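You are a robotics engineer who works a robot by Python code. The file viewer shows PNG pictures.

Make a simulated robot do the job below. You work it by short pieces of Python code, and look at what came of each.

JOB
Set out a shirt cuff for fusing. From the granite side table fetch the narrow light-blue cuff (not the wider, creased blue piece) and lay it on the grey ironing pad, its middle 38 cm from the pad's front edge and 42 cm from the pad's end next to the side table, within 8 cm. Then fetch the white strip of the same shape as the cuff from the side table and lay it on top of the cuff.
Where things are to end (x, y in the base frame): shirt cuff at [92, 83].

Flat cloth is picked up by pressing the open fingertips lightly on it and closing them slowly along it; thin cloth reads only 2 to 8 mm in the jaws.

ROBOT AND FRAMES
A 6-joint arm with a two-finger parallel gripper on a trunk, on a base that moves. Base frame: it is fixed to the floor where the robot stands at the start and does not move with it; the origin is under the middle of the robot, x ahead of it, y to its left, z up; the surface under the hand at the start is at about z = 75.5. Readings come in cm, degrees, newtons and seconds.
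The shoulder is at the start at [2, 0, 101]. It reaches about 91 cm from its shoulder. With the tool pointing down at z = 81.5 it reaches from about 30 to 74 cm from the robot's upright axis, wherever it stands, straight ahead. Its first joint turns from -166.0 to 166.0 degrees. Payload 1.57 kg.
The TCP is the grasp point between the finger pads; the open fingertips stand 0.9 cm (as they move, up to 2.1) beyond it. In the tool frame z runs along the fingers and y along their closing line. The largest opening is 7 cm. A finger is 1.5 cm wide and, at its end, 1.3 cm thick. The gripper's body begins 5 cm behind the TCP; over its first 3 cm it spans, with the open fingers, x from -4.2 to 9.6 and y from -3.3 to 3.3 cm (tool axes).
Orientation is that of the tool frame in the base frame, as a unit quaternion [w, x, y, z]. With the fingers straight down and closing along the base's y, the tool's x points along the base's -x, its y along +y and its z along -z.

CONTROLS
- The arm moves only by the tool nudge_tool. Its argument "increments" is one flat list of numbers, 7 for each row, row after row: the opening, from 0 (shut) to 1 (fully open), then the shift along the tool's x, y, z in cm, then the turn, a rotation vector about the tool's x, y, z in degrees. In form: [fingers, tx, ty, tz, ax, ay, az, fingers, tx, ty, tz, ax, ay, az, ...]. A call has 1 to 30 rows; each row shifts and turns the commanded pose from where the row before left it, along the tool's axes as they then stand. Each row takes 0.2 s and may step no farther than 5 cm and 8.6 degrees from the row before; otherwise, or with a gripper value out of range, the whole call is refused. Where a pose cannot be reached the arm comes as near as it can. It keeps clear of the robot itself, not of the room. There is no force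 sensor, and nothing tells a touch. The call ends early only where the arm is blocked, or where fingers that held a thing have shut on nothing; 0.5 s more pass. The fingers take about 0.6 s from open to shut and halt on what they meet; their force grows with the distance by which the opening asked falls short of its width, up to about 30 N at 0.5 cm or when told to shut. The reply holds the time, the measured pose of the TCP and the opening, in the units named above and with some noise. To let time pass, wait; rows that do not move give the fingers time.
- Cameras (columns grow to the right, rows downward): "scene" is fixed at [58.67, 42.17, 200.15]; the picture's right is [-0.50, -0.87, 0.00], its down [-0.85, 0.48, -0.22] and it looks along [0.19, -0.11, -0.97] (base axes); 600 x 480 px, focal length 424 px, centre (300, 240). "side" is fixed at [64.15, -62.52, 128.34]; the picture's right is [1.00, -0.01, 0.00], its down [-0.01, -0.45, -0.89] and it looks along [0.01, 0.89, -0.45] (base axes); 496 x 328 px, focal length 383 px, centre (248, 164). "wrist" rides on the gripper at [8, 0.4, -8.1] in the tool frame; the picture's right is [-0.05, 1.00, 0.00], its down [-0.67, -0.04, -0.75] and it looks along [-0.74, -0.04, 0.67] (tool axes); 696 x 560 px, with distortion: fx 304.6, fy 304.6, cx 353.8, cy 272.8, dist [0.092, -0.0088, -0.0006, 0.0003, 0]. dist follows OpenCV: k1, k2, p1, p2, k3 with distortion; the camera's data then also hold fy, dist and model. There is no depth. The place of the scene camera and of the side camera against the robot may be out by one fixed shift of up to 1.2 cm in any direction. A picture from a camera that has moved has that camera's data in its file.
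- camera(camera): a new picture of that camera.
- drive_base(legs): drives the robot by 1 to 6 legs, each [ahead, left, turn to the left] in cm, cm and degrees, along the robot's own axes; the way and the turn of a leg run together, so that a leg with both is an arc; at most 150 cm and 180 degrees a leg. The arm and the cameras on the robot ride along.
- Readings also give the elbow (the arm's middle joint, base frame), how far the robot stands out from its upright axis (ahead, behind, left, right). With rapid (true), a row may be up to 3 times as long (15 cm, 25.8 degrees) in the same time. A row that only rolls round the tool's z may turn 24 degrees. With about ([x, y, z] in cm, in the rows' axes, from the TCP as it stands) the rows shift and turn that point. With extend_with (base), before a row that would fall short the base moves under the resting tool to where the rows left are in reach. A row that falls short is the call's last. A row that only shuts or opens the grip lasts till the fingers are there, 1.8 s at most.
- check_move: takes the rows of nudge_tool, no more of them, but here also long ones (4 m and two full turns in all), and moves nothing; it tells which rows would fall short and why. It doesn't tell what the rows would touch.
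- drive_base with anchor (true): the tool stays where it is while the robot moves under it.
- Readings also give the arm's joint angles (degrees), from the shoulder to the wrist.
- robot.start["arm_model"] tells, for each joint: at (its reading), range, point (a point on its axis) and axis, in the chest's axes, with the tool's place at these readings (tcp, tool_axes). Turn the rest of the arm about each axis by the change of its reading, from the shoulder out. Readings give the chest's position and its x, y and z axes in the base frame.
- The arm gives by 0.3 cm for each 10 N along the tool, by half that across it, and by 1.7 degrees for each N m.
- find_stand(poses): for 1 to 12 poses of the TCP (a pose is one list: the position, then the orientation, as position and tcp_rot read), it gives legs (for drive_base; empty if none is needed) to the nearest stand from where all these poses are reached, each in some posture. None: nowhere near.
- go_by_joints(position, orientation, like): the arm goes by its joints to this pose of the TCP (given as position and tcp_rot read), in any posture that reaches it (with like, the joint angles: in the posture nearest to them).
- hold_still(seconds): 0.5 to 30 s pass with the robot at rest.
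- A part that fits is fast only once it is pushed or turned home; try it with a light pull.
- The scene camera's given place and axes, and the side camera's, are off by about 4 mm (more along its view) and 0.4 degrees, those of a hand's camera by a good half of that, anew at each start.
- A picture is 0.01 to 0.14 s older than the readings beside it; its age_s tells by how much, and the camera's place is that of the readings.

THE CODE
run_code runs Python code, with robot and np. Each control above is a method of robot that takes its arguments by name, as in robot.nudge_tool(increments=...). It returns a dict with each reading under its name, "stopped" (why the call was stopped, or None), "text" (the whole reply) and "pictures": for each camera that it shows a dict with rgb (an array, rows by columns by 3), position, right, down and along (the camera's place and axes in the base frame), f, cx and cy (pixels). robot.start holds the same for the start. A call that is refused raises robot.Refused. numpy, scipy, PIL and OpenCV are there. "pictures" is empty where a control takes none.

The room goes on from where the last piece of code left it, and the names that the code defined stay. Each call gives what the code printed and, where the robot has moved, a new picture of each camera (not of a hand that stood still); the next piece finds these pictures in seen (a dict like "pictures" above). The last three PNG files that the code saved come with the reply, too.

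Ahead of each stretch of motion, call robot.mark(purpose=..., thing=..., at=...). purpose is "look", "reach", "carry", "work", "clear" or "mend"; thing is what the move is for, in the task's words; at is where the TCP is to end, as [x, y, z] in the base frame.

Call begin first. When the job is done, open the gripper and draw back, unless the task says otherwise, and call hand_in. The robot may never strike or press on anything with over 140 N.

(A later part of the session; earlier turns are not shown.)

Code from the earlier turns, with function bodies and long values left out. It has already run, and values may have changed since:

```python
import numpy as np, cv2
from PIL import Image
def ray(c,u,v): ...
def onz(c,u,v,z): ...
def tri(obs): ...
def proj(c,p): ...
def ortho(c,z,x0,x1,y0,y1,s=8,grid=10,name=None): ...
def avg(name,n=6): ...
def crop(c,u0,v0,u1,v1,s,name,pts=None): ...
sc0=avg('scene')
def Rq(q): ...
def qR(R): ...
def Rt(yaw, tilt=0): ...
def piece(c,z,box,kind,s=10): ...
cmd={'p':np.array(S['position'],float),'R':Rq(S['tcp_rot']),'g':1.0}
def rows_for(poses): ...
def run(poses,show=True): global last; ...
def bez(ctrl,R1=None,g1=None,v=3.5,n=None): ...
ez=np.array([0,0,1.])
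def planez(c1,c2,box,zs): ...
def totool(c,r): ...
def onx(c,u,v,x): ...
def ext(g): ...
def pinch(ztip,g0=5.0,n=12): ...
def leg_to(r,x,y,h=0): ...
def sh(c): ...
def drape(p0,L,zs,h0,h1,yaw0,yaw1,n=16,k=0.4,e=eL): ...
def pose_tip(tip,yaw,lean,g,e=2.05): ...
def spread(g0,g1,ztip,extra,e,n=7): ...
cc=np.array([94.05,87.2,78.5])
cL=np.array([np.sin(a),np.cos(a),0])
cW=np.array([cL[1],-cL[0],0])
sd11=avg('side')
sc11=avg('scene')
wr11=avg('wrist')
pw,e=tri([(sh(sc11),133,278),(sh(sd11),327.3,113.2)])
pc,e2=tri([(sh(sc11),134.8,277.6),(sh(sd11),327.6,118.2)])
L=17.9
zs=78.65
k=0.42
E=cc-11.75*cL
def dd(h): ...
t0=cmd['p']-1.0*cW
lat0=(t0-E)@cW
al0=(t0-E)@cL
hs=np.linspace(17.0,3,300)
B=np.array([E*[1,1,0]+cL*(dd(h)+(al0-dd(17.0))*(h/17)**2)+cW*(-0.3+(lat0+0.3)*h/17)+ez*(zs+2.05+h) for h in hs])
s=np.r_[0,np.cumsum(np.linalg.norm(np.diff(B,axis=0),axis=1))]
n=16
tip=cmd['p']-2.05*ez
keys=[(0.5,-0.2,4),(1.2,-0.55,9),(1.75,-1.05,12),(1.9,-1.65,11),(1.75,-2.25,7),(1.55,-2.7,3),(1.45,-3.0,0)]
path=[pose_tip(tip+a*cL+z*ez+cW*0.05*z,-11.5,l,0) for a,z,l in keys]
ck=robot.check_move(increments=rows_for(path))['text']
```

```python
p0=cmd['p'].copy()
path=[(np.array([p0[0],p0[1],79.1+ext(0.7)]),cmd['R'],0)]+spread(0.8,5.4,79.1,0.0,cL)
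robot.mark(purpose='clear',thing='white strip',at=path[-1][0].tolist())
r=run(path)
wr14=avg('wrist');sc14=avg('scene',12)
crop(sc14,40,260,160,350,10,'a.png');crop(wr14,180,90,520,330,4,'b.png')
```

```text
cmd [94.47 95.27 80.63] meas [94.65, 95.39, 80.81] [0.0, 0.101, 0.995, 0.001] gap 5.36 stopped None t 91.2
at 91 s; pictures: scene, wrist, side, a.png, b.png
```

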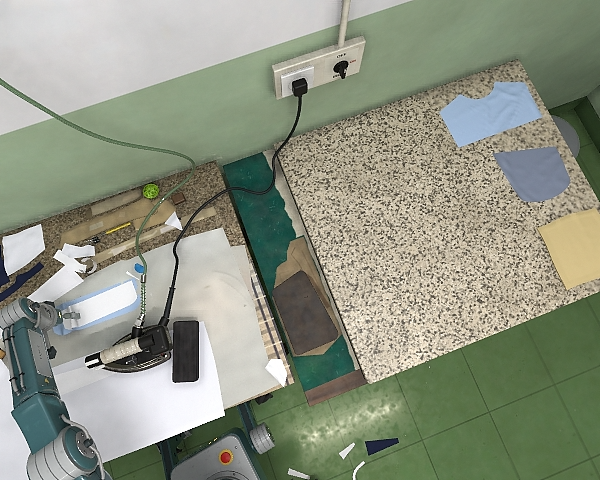

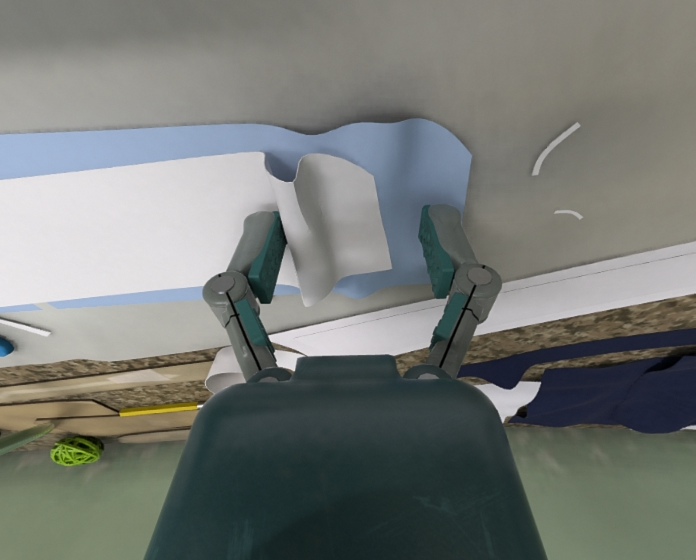

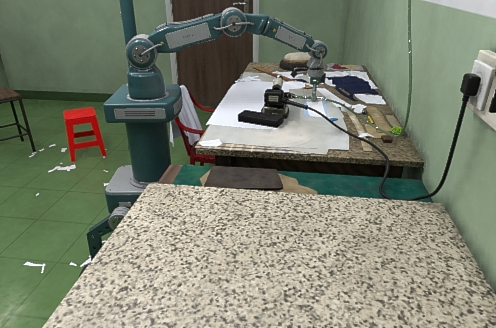

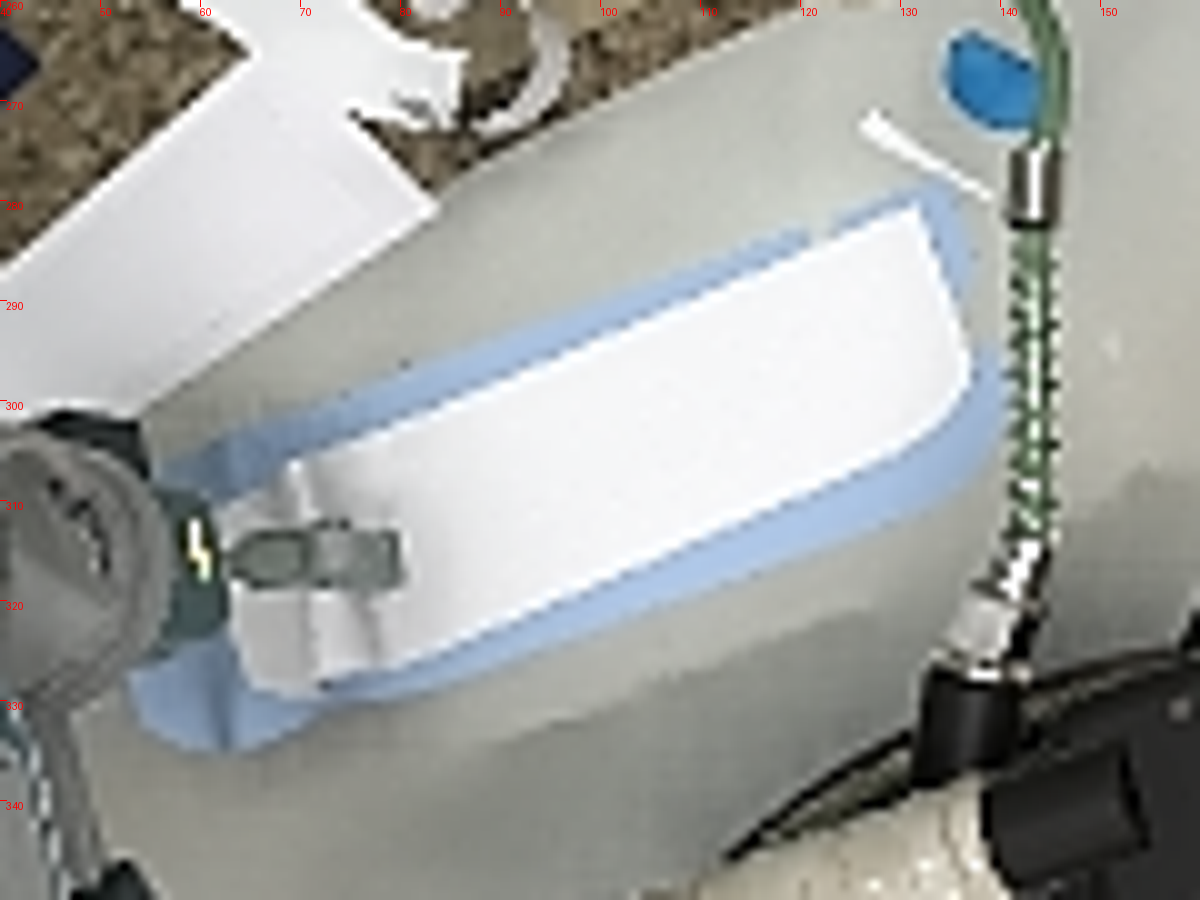

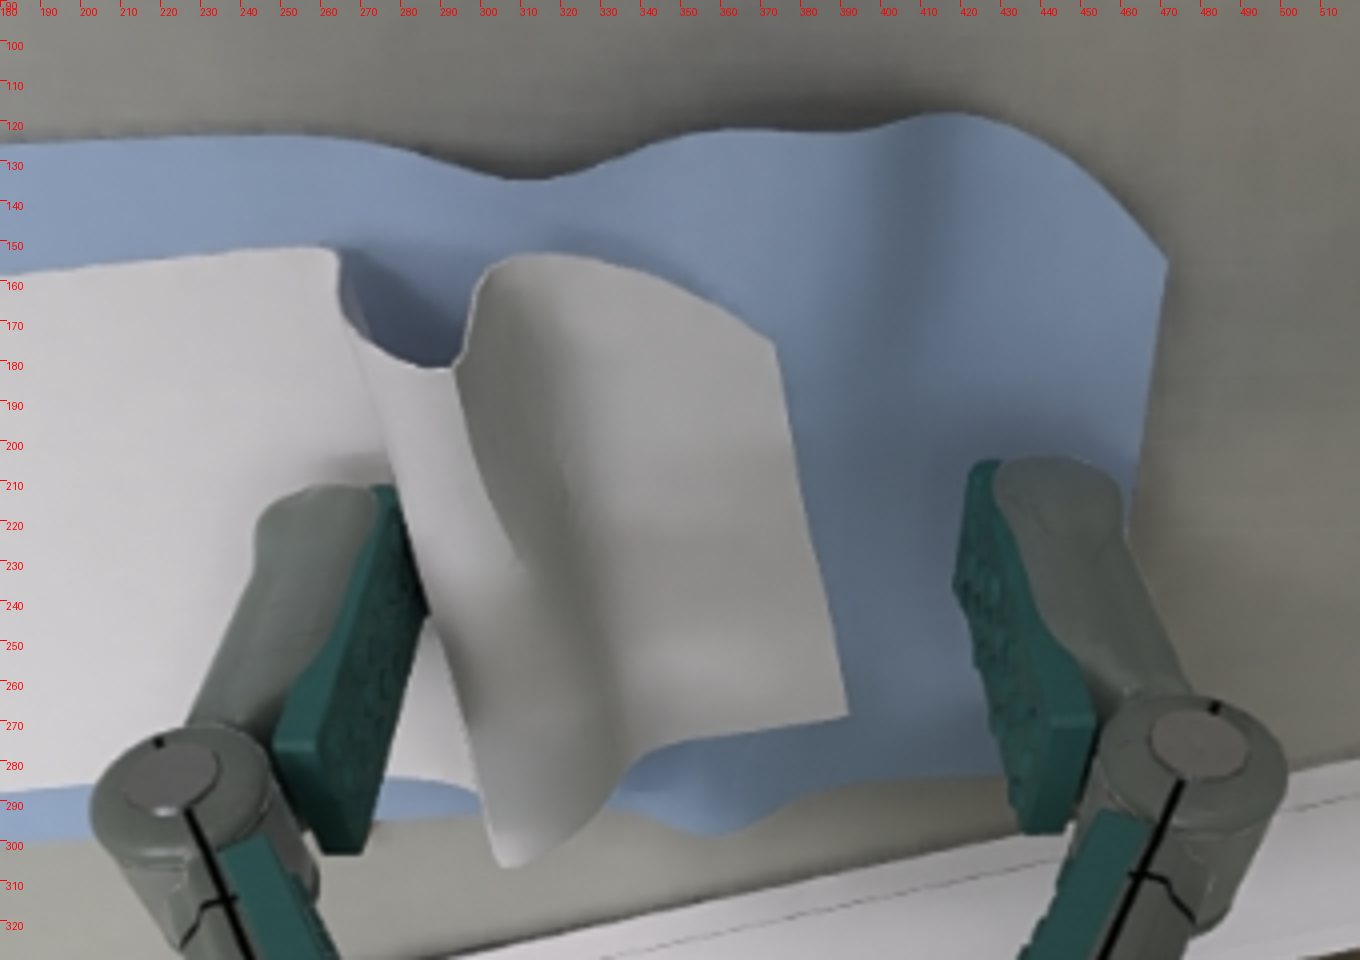

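```python
p0=cmd['p'].copy();R=cmd['R']
path=[(p0+0.7*ez-0.05*cL,R,5.4/7),(p0+1.6*ez-0.4*cL,R,5.4/7),(p0+2.2*ez-1.1*cL,R,4.5/7),(p0+2.4*ez-1.8*cL,R,3.7/7)]
robot.mark(purpose='mend',thing='white strip',at=path[-1][0].tolist())
r=run(path)
wr15=avg('wrist');sc15=avg('scene',12)
crop(sc15,40,260,160,350,10,'a.png');crop(wr15,200,60,540,300,4,'b.png')
```

```text
cmd [94.17 93.49 83.03] meas [94.12, 93.69, 83.12] [0.0, 0.101, 0.995, 0.001] gap 3.78 stopped None t 92.3
at 92 s; pictures: scene, wrist, side, a.png, b.png
```

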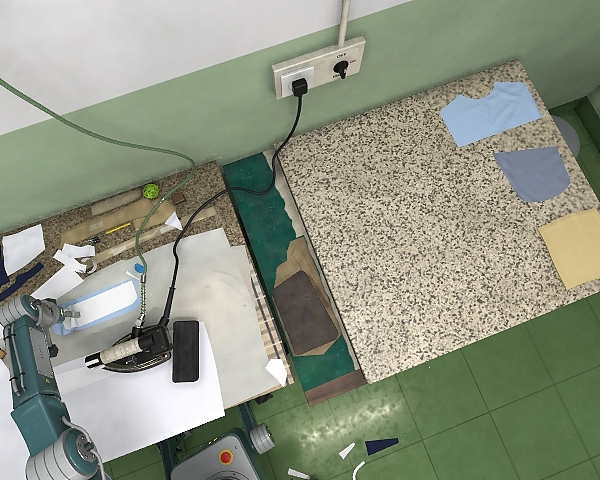

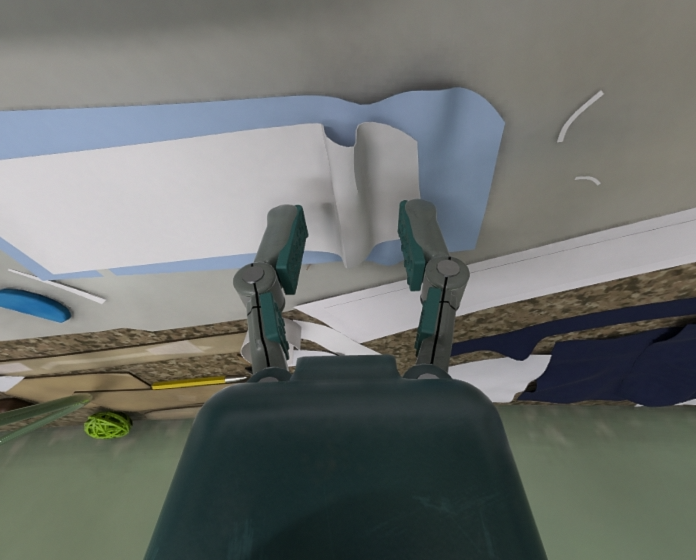

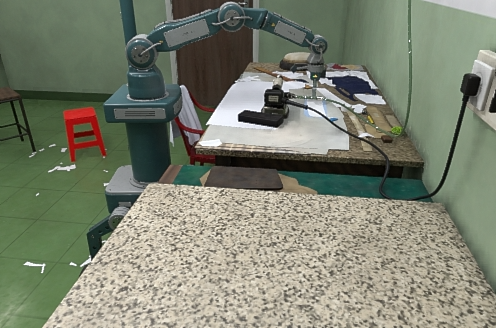

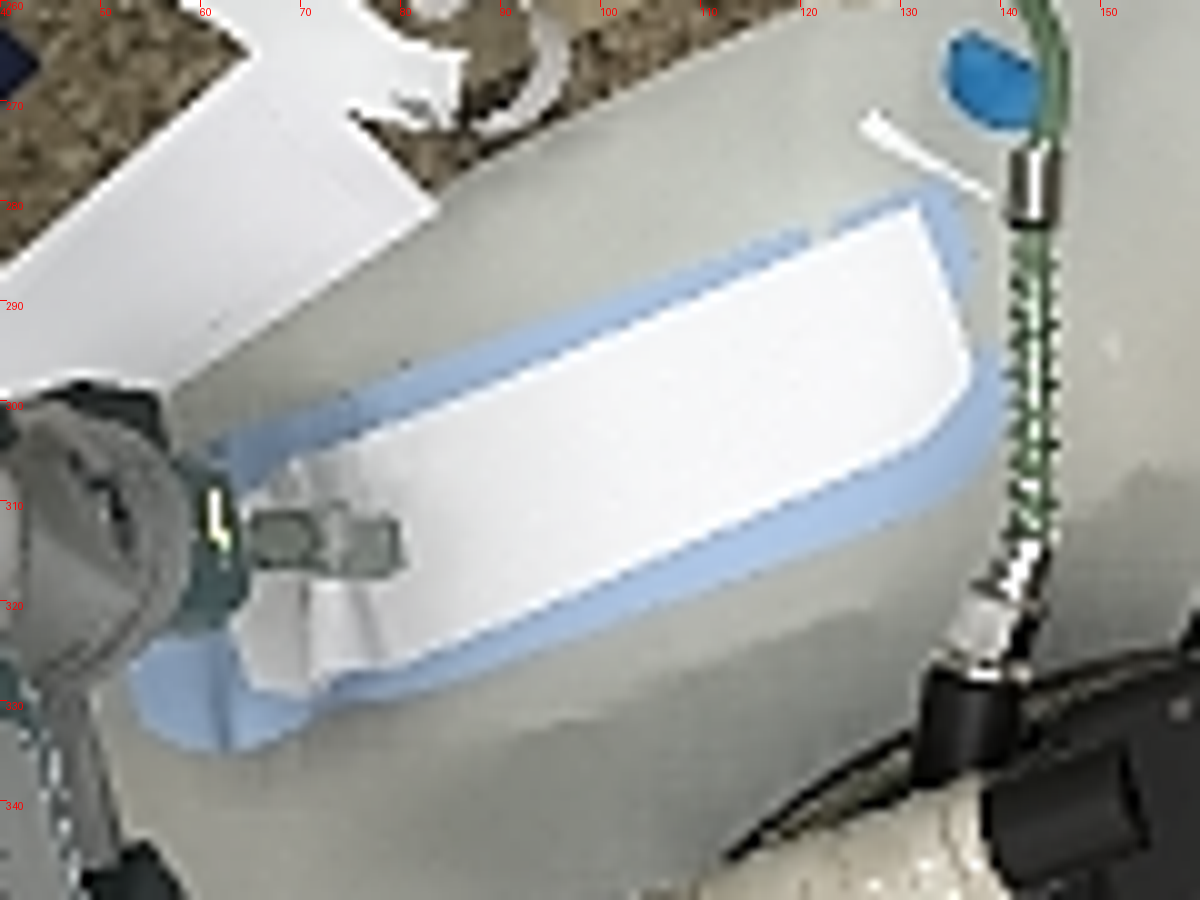

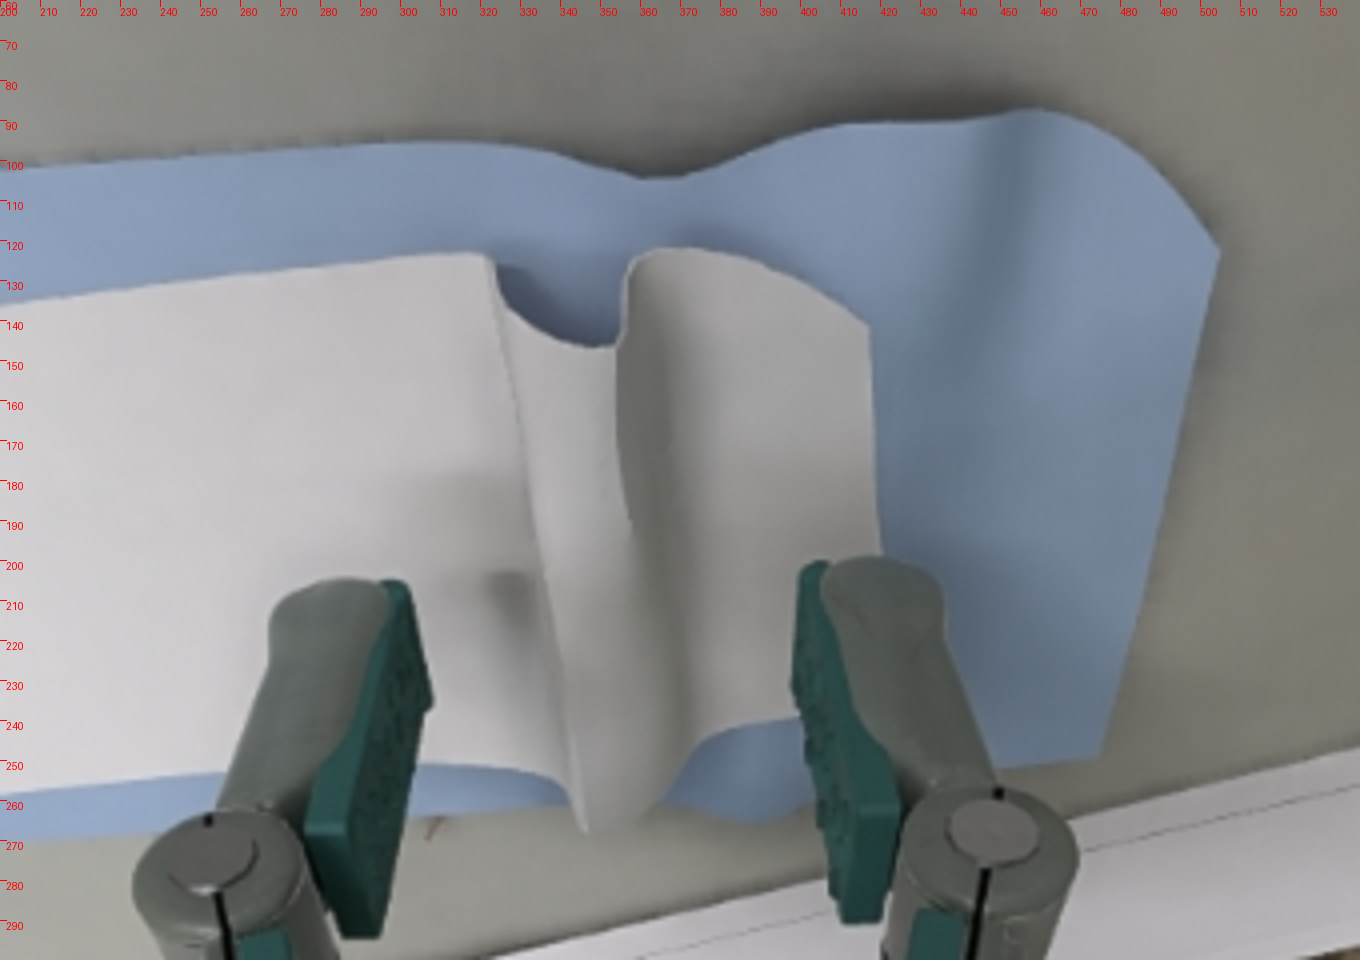

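```python
for uv in [(417.5,141),(420,195)]: p=onz(wr15,*uv,79.2);print('tail',(p-cc)@cL,(p-cc)@cW)
p=onz(wr15,52,275,78.7);print('end',(p-cc)@cL,(p-cc)@cW, 'tcp',(np.array(r['position'])-cc)@cL,(np.array(r['position'])-cc)@cW)
p0=cmd['p'].copy();q=p0-0.6*cL+0.15*cW;q[2]=78.66+ext(3.7)
robot.mark(purpose='mend',thing='white strip',at=q.tolist())
r=run(bez([q+1.5*ez,q],n=5));print(r['chest axes'])
wr16=avg('wrist');crop(wr16,200,90,540,330,4,'b.png')
```

```text
tail 9.111915678705268 -3.0186159095730045
tail 9.411047036743781 -0.4988027816367479
end -11.790798622644955 3.7214784629334634 tcp 6.412546886386876 -1.0021189699281836
cmd [94.22 92.88 80.57] meas [94.07, 93.04, 80.77] [0.0, 0.101, 0.995, 0.001] gap 3.78 stopped None t 93.7
[[1.0, 0.004, -0.002], [-0.004, 1.0, -0.0009], [0.002, 0.0009, 1.0]]
at 94 s; pictures: scene, wrist, side, b.png
```

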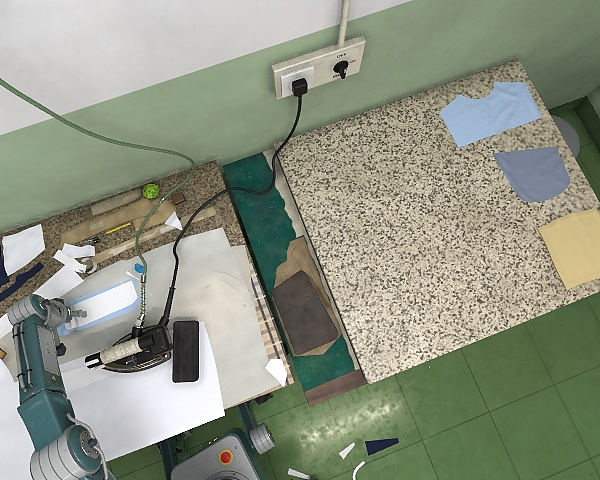

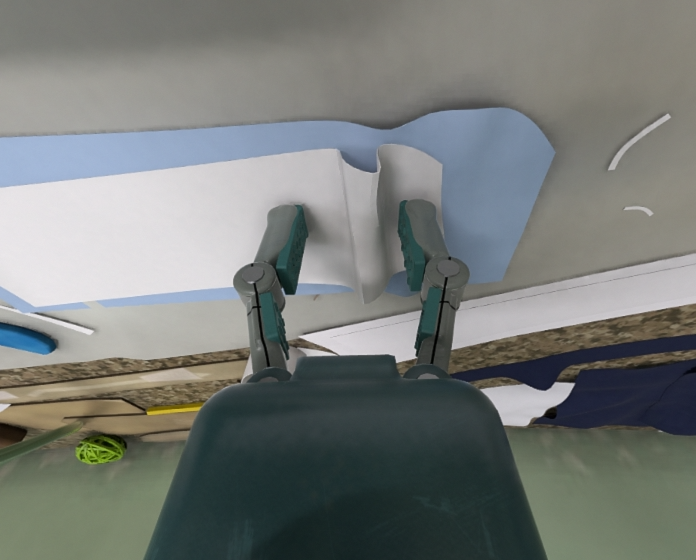

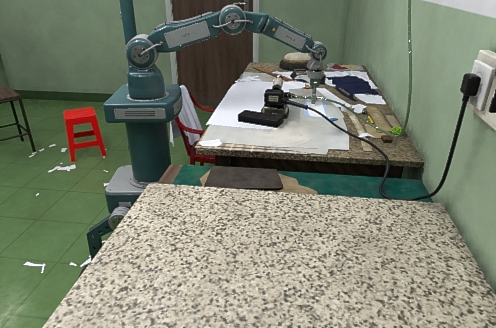

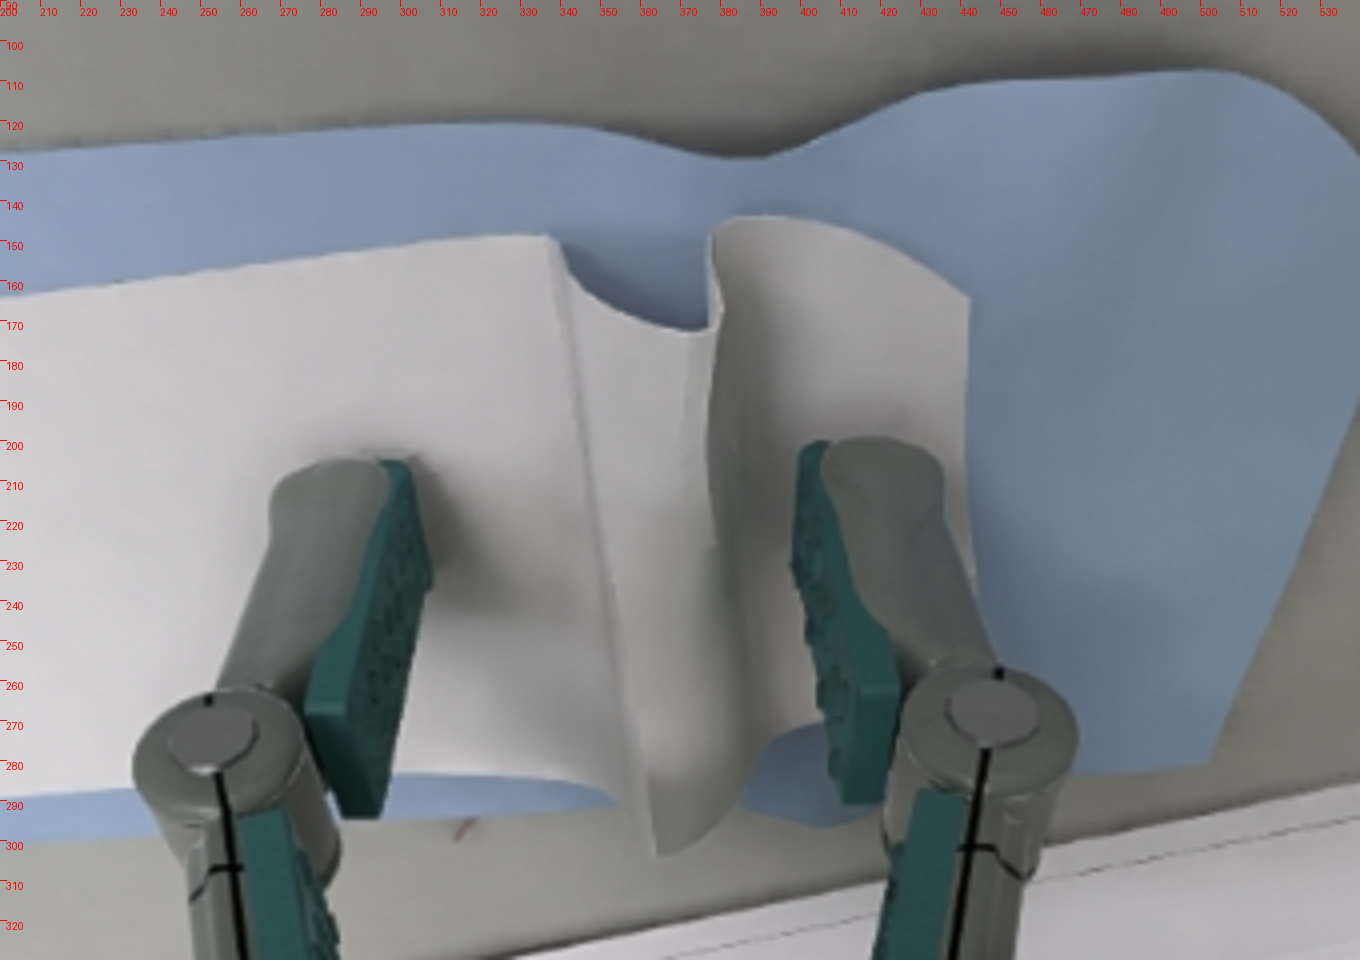

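```python
path=spread(3.7,6.0,78.66,0.0,cL+0.2*cW,n=6)
robot.mark(purpose='mend',thing='white strip',at=path[-1][0].tolist())
r=run(path);print(r['chest axes'])
wr17=avg('wrist');crop(wr17,180,90,540,330,4,'b.png');sc17=avg('scene');crop(sc17,40,260,160,350,10,'a.png')
```

```text
cmd [94.64 93.97 79.99] meas [94.75, 94.06, 80.12] [-0.001, 0.102, 0.995, 0.001] gap 6.01 stopped None t 95.2
[[1.0, 0.0039, -0.002], [-0.0039, 1.0, -0.0009], [0.002, 0.001, 1.0]]
at 95 s; pictures: scene, wrist, side, b.png, a.png
```

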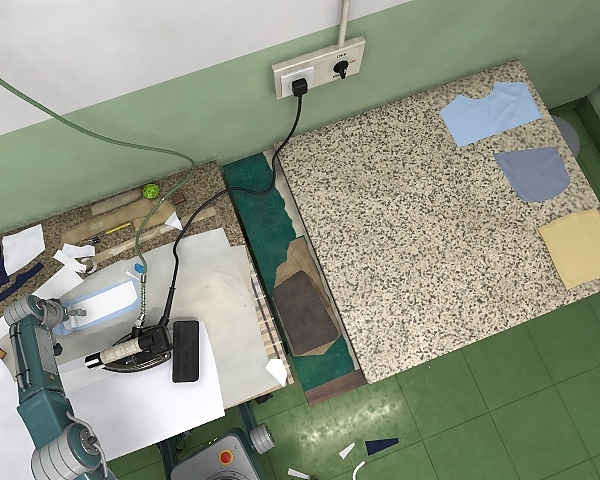

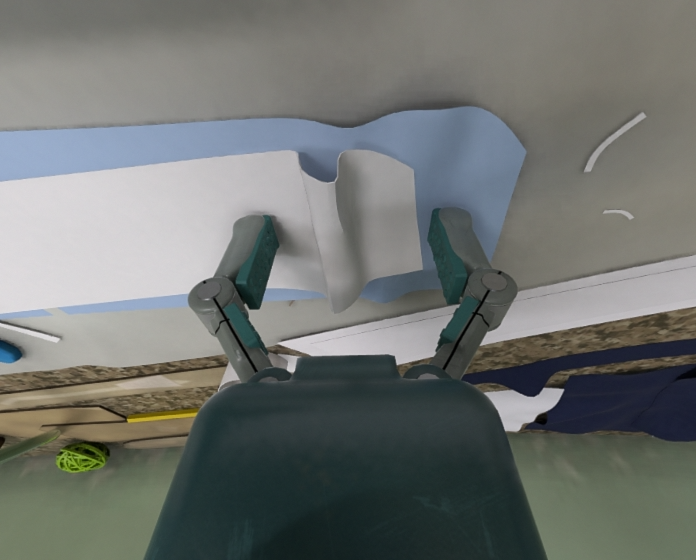

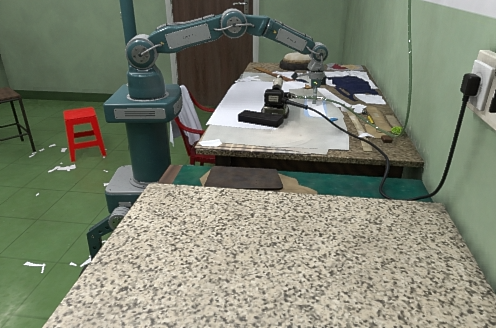

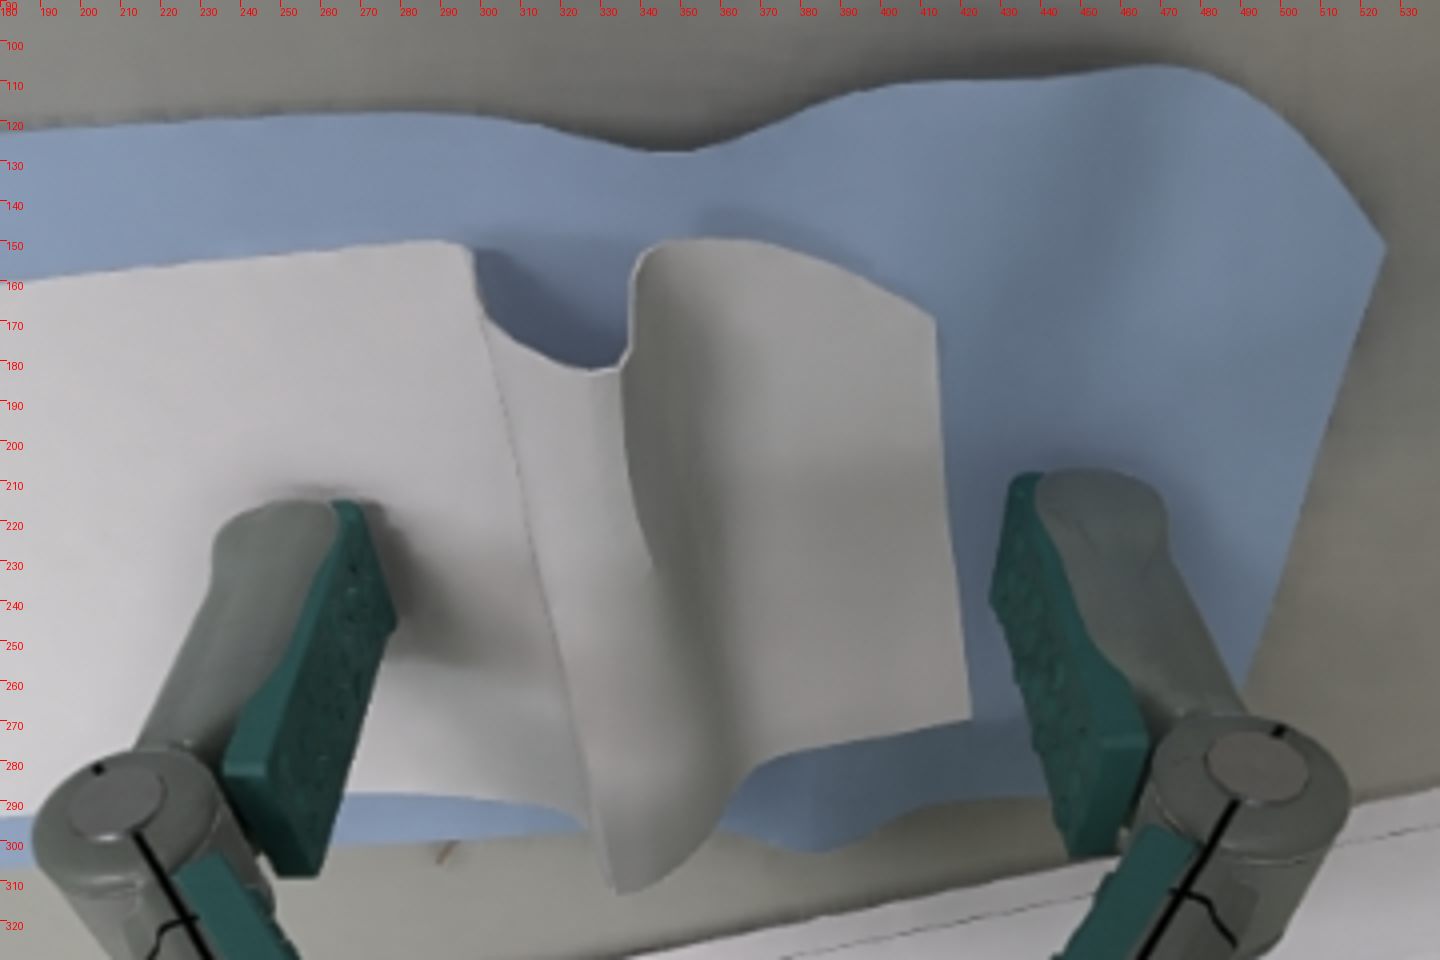

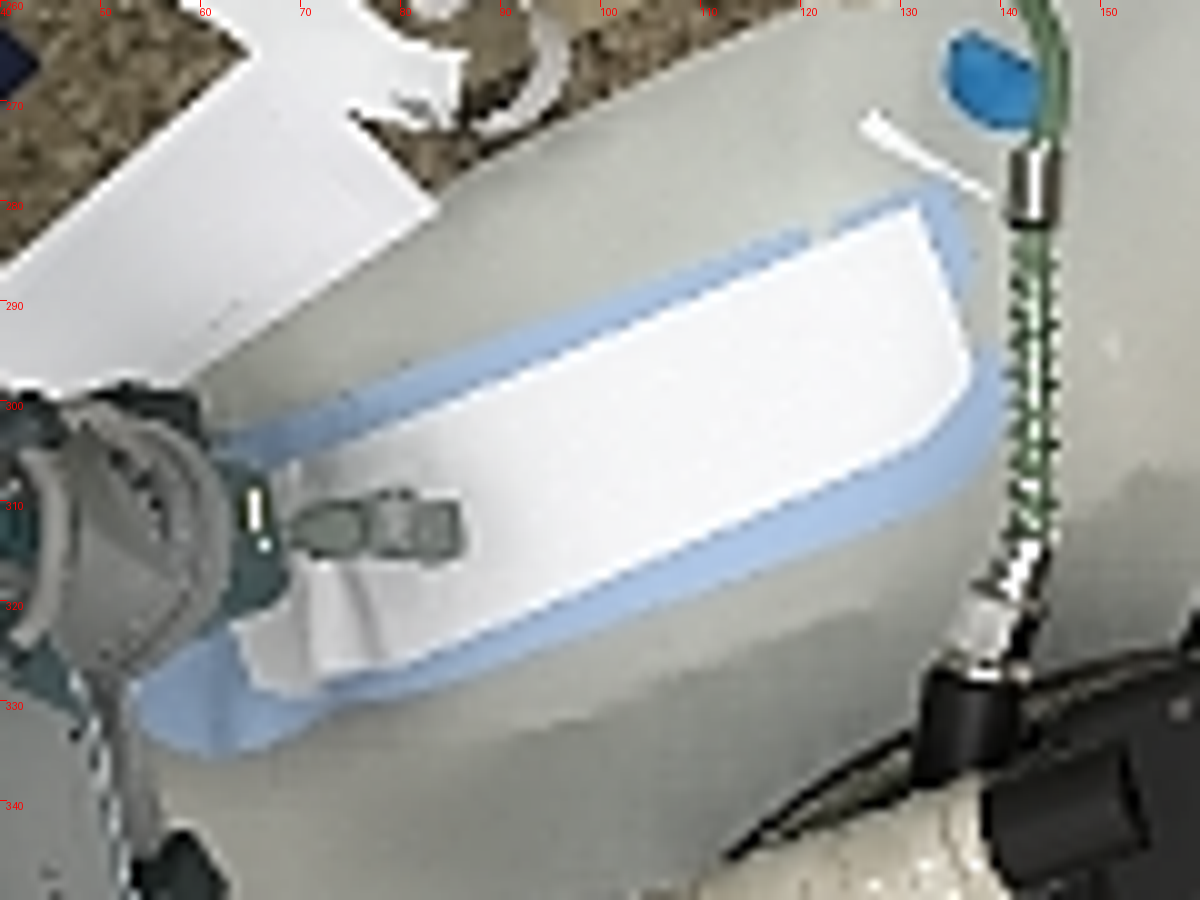

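```python
p0=cmd['p'].copy();R=cmd['R']
q=p0-1.25*cL-0.15*cW;q[2]=78.34+ext(3.7)
path=[(p0+0.9*ez,R,6/7),(p0+1.9*ez-0.4*cL,R,5.2/7),(q+2.1*ez+0.3*cL,R,4.2/7),(q+1.9*ez,R,3.7/7),(q+1.3*ez,R,3.7/7),(q+0.7*ez,R,3.7/7),(q+0.25*ez,R,3.7/7),(q,R,3.7/7)]
robot.mark(purpose='mend',thing='white strip',at=q.tolist())
r=run(path);print(r['chest axes'])
wr18=avg('wrist');crop(wr18,200,90,560,330,4,'b.png')
```

```text
cmd [94.28 92.76 80.25] meas [94.33, 92.83, 80.54] [0.0, 0.101, 0.995, 0.001] gap 3.71 stopped None t 97.1
[[1.0, 0.0039, -0.002], [-0.0039, 1.0, -0.0009], [0.002, 0.0009, 1.0]]
at 97 s; pictures: scene, wrist, side, b.png
```

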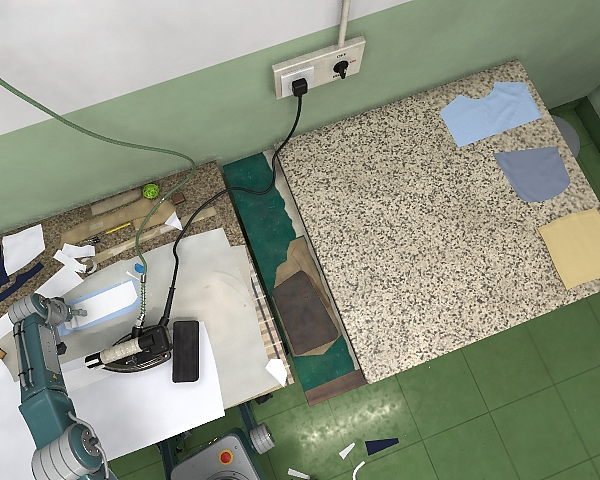

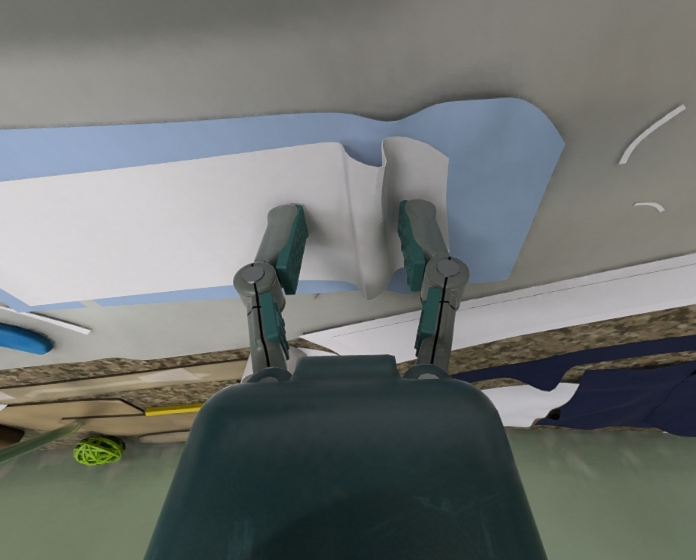

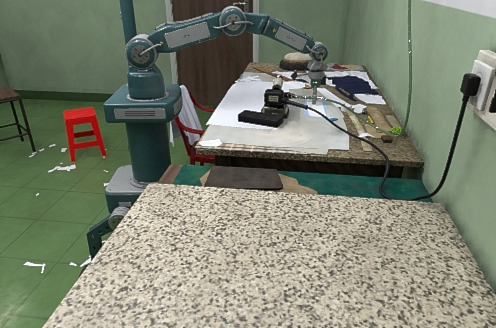

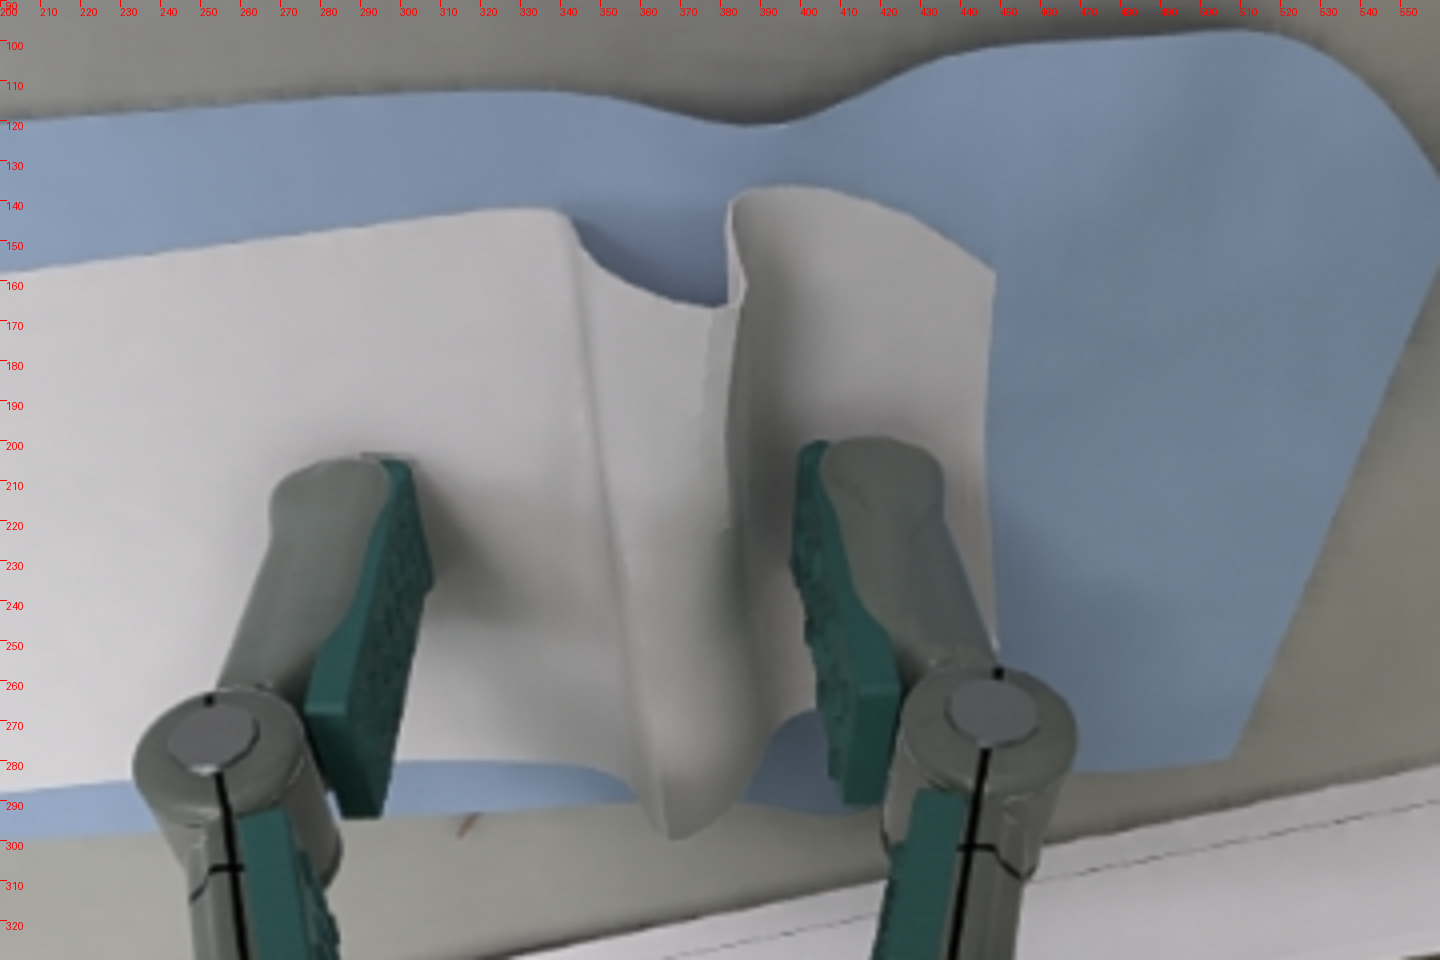

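```python
q=cmd['p']-0.25*ez
robot.mark(purpose='mend',thing='white strip',at=q.tolist())
r=run([(q,cmd['R'],3.7/7)]);print(r['chest axes'],r['joint angles'])
```

```text
cmd [94.28 92.76 80.  ] meas [94.33, 92.86, 80.49] [0.001, 0.101, 0.995, 0.0] gap 3.77 stopped None t 97.5
[[1.0, 0.0039, -0.0017], [-0.0039, 1.0, -0.0009], [0.0017, 0.0009, 1.0]] [-3.8, 66.7, 0.0, 48.7, 0.1, 64.4, 15.7]
at 98 s; pictures: scene, wrist, side
```

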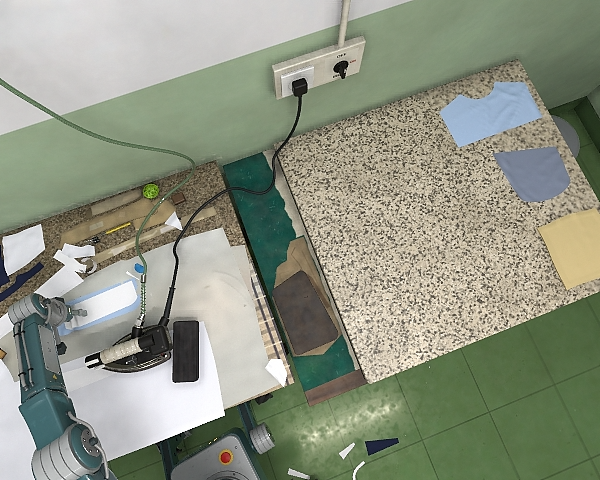

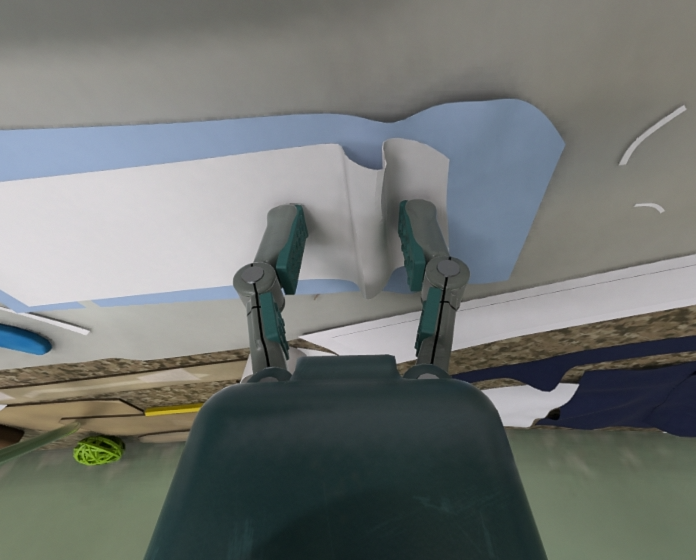

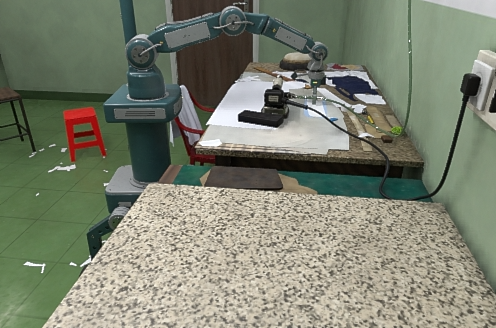

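```python
path=spread(3.7,6.0,78.1,0.0,cL+0.1*cW,n=6)
robot.mark(purpose='mend',thing='white strip',at=path[-1][0].tolist())
r=run(path);print(r['chest axes'])
wr19=avg('wrist');crop(wr19,180,90,560,330,4,'b.png');sc19=avg('scene');crop(sc19,40,260,160,350,10,'a.png')
```

```text
cmd [94.58 93.88 79.43] meas [94.74, 93.94, 80.11] [0.001, 0.101, 0.995, -0.001] gap 5.96 stopped None t 99.3
[[1.0, 0.0039, -0.0014], [-0.0039, 1.0, -0.0007], [0.0014, 0.0007, 1.0]]
at 99 s; pictures: scene, wrist, side, b.png, a.png
```

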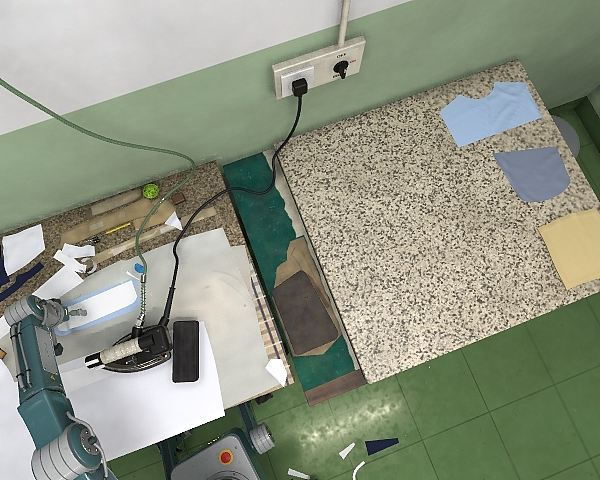

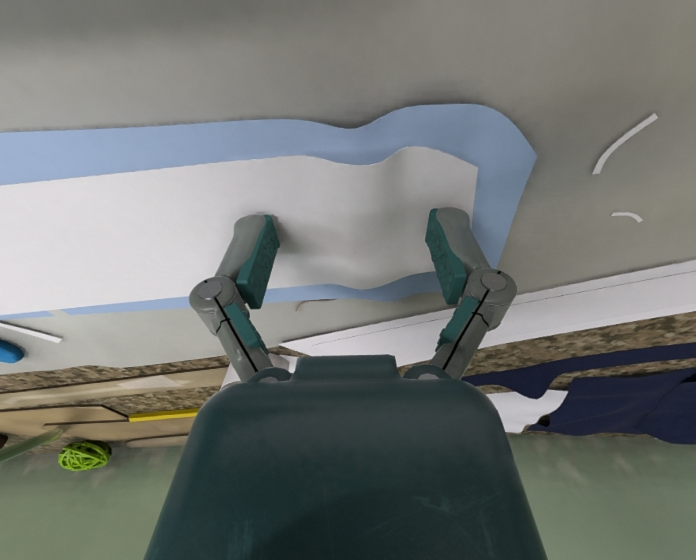

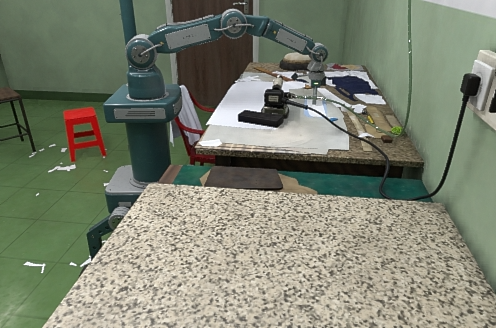

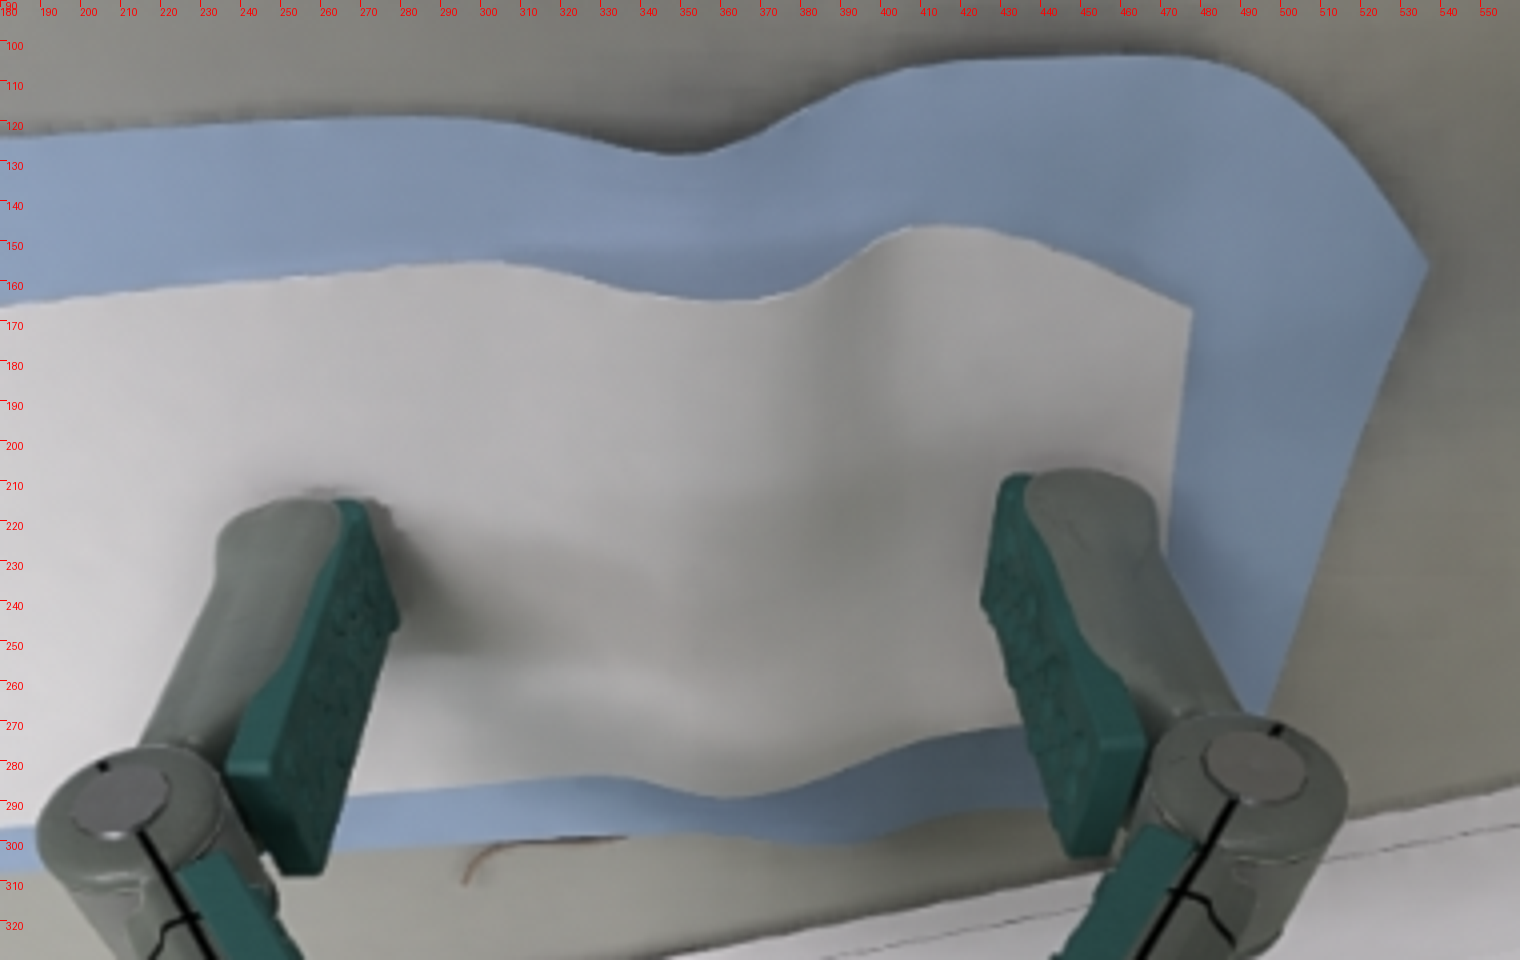

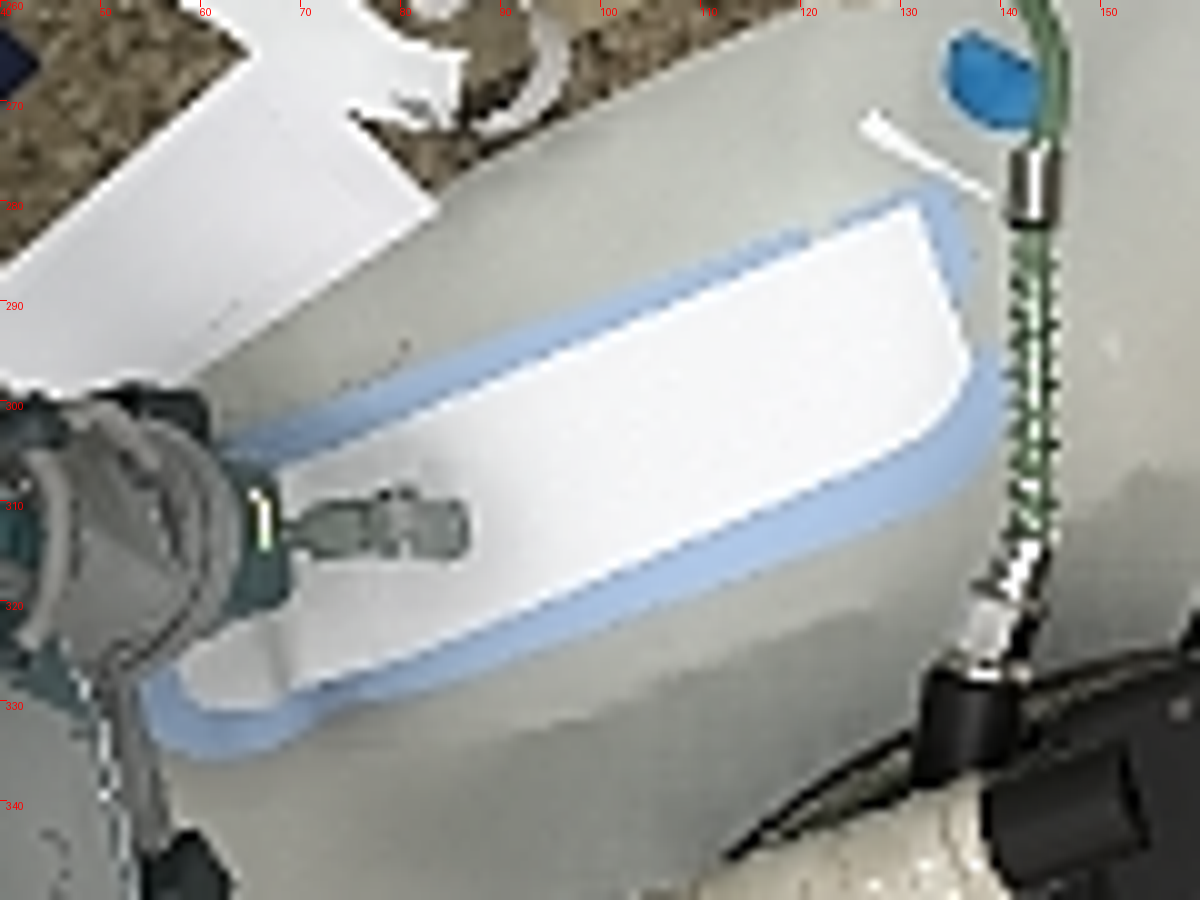

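```python
p1=cmd['p'].copy()
path=[(p1+np.array(d),cmd['R'],6/7) for d in [(0,0,0.6),(0,0,1.6),(0,0,3.5),(-0.2,-0.4,6.5),(-0.7,-1.2,10),(-1.4,-2.2,13.5),(-2.3,-3.2,16.8),(-3.3,-4.1,19.6),(-4.2,-4.7,21.5),(-4.8,-5,22.5)]]
print(robot.check_move(increments=rows_for(path))['text'])
robot.mark(purpose='clear',thing='white strip',at=path[-1][0].tolist())
r=run(path)
wr20=avg('wrist');sc20=avg('scene',12);sd20=avg('side')
ortho(wr20,78.6,80,108,66,106,s=30,grid=5,name='o.png');crop(sc20,30,250,210,390,7,'a.png')
for c in (wr20,sh(sc20)): print(piece(c,78.5,(85,102,73,103),'b'))
d=np.abs(sc20['rgb'].astype(int)-sc0['rgb']).max(-1);Image.fromarray(np.clip(d*3,0,255).astype(np.uint8)).resize((1200,960)).save('d.png')
```

```text
every row is in reach
cmd [ 89.78  88.88 101.93] meas [89.83, 88.91, 102.3] [0.001, 0.101, 0.995, 0.0] gap 5.79 stopped None t 101.8
[94.01 87.37  9.1  25.8  -9.51 70.02]
[93.01 87.2   8.75 26.17 -1.27 48.09]
at 102 s; pictures: scene, wrist, side, o.png, a.png, d.png
```

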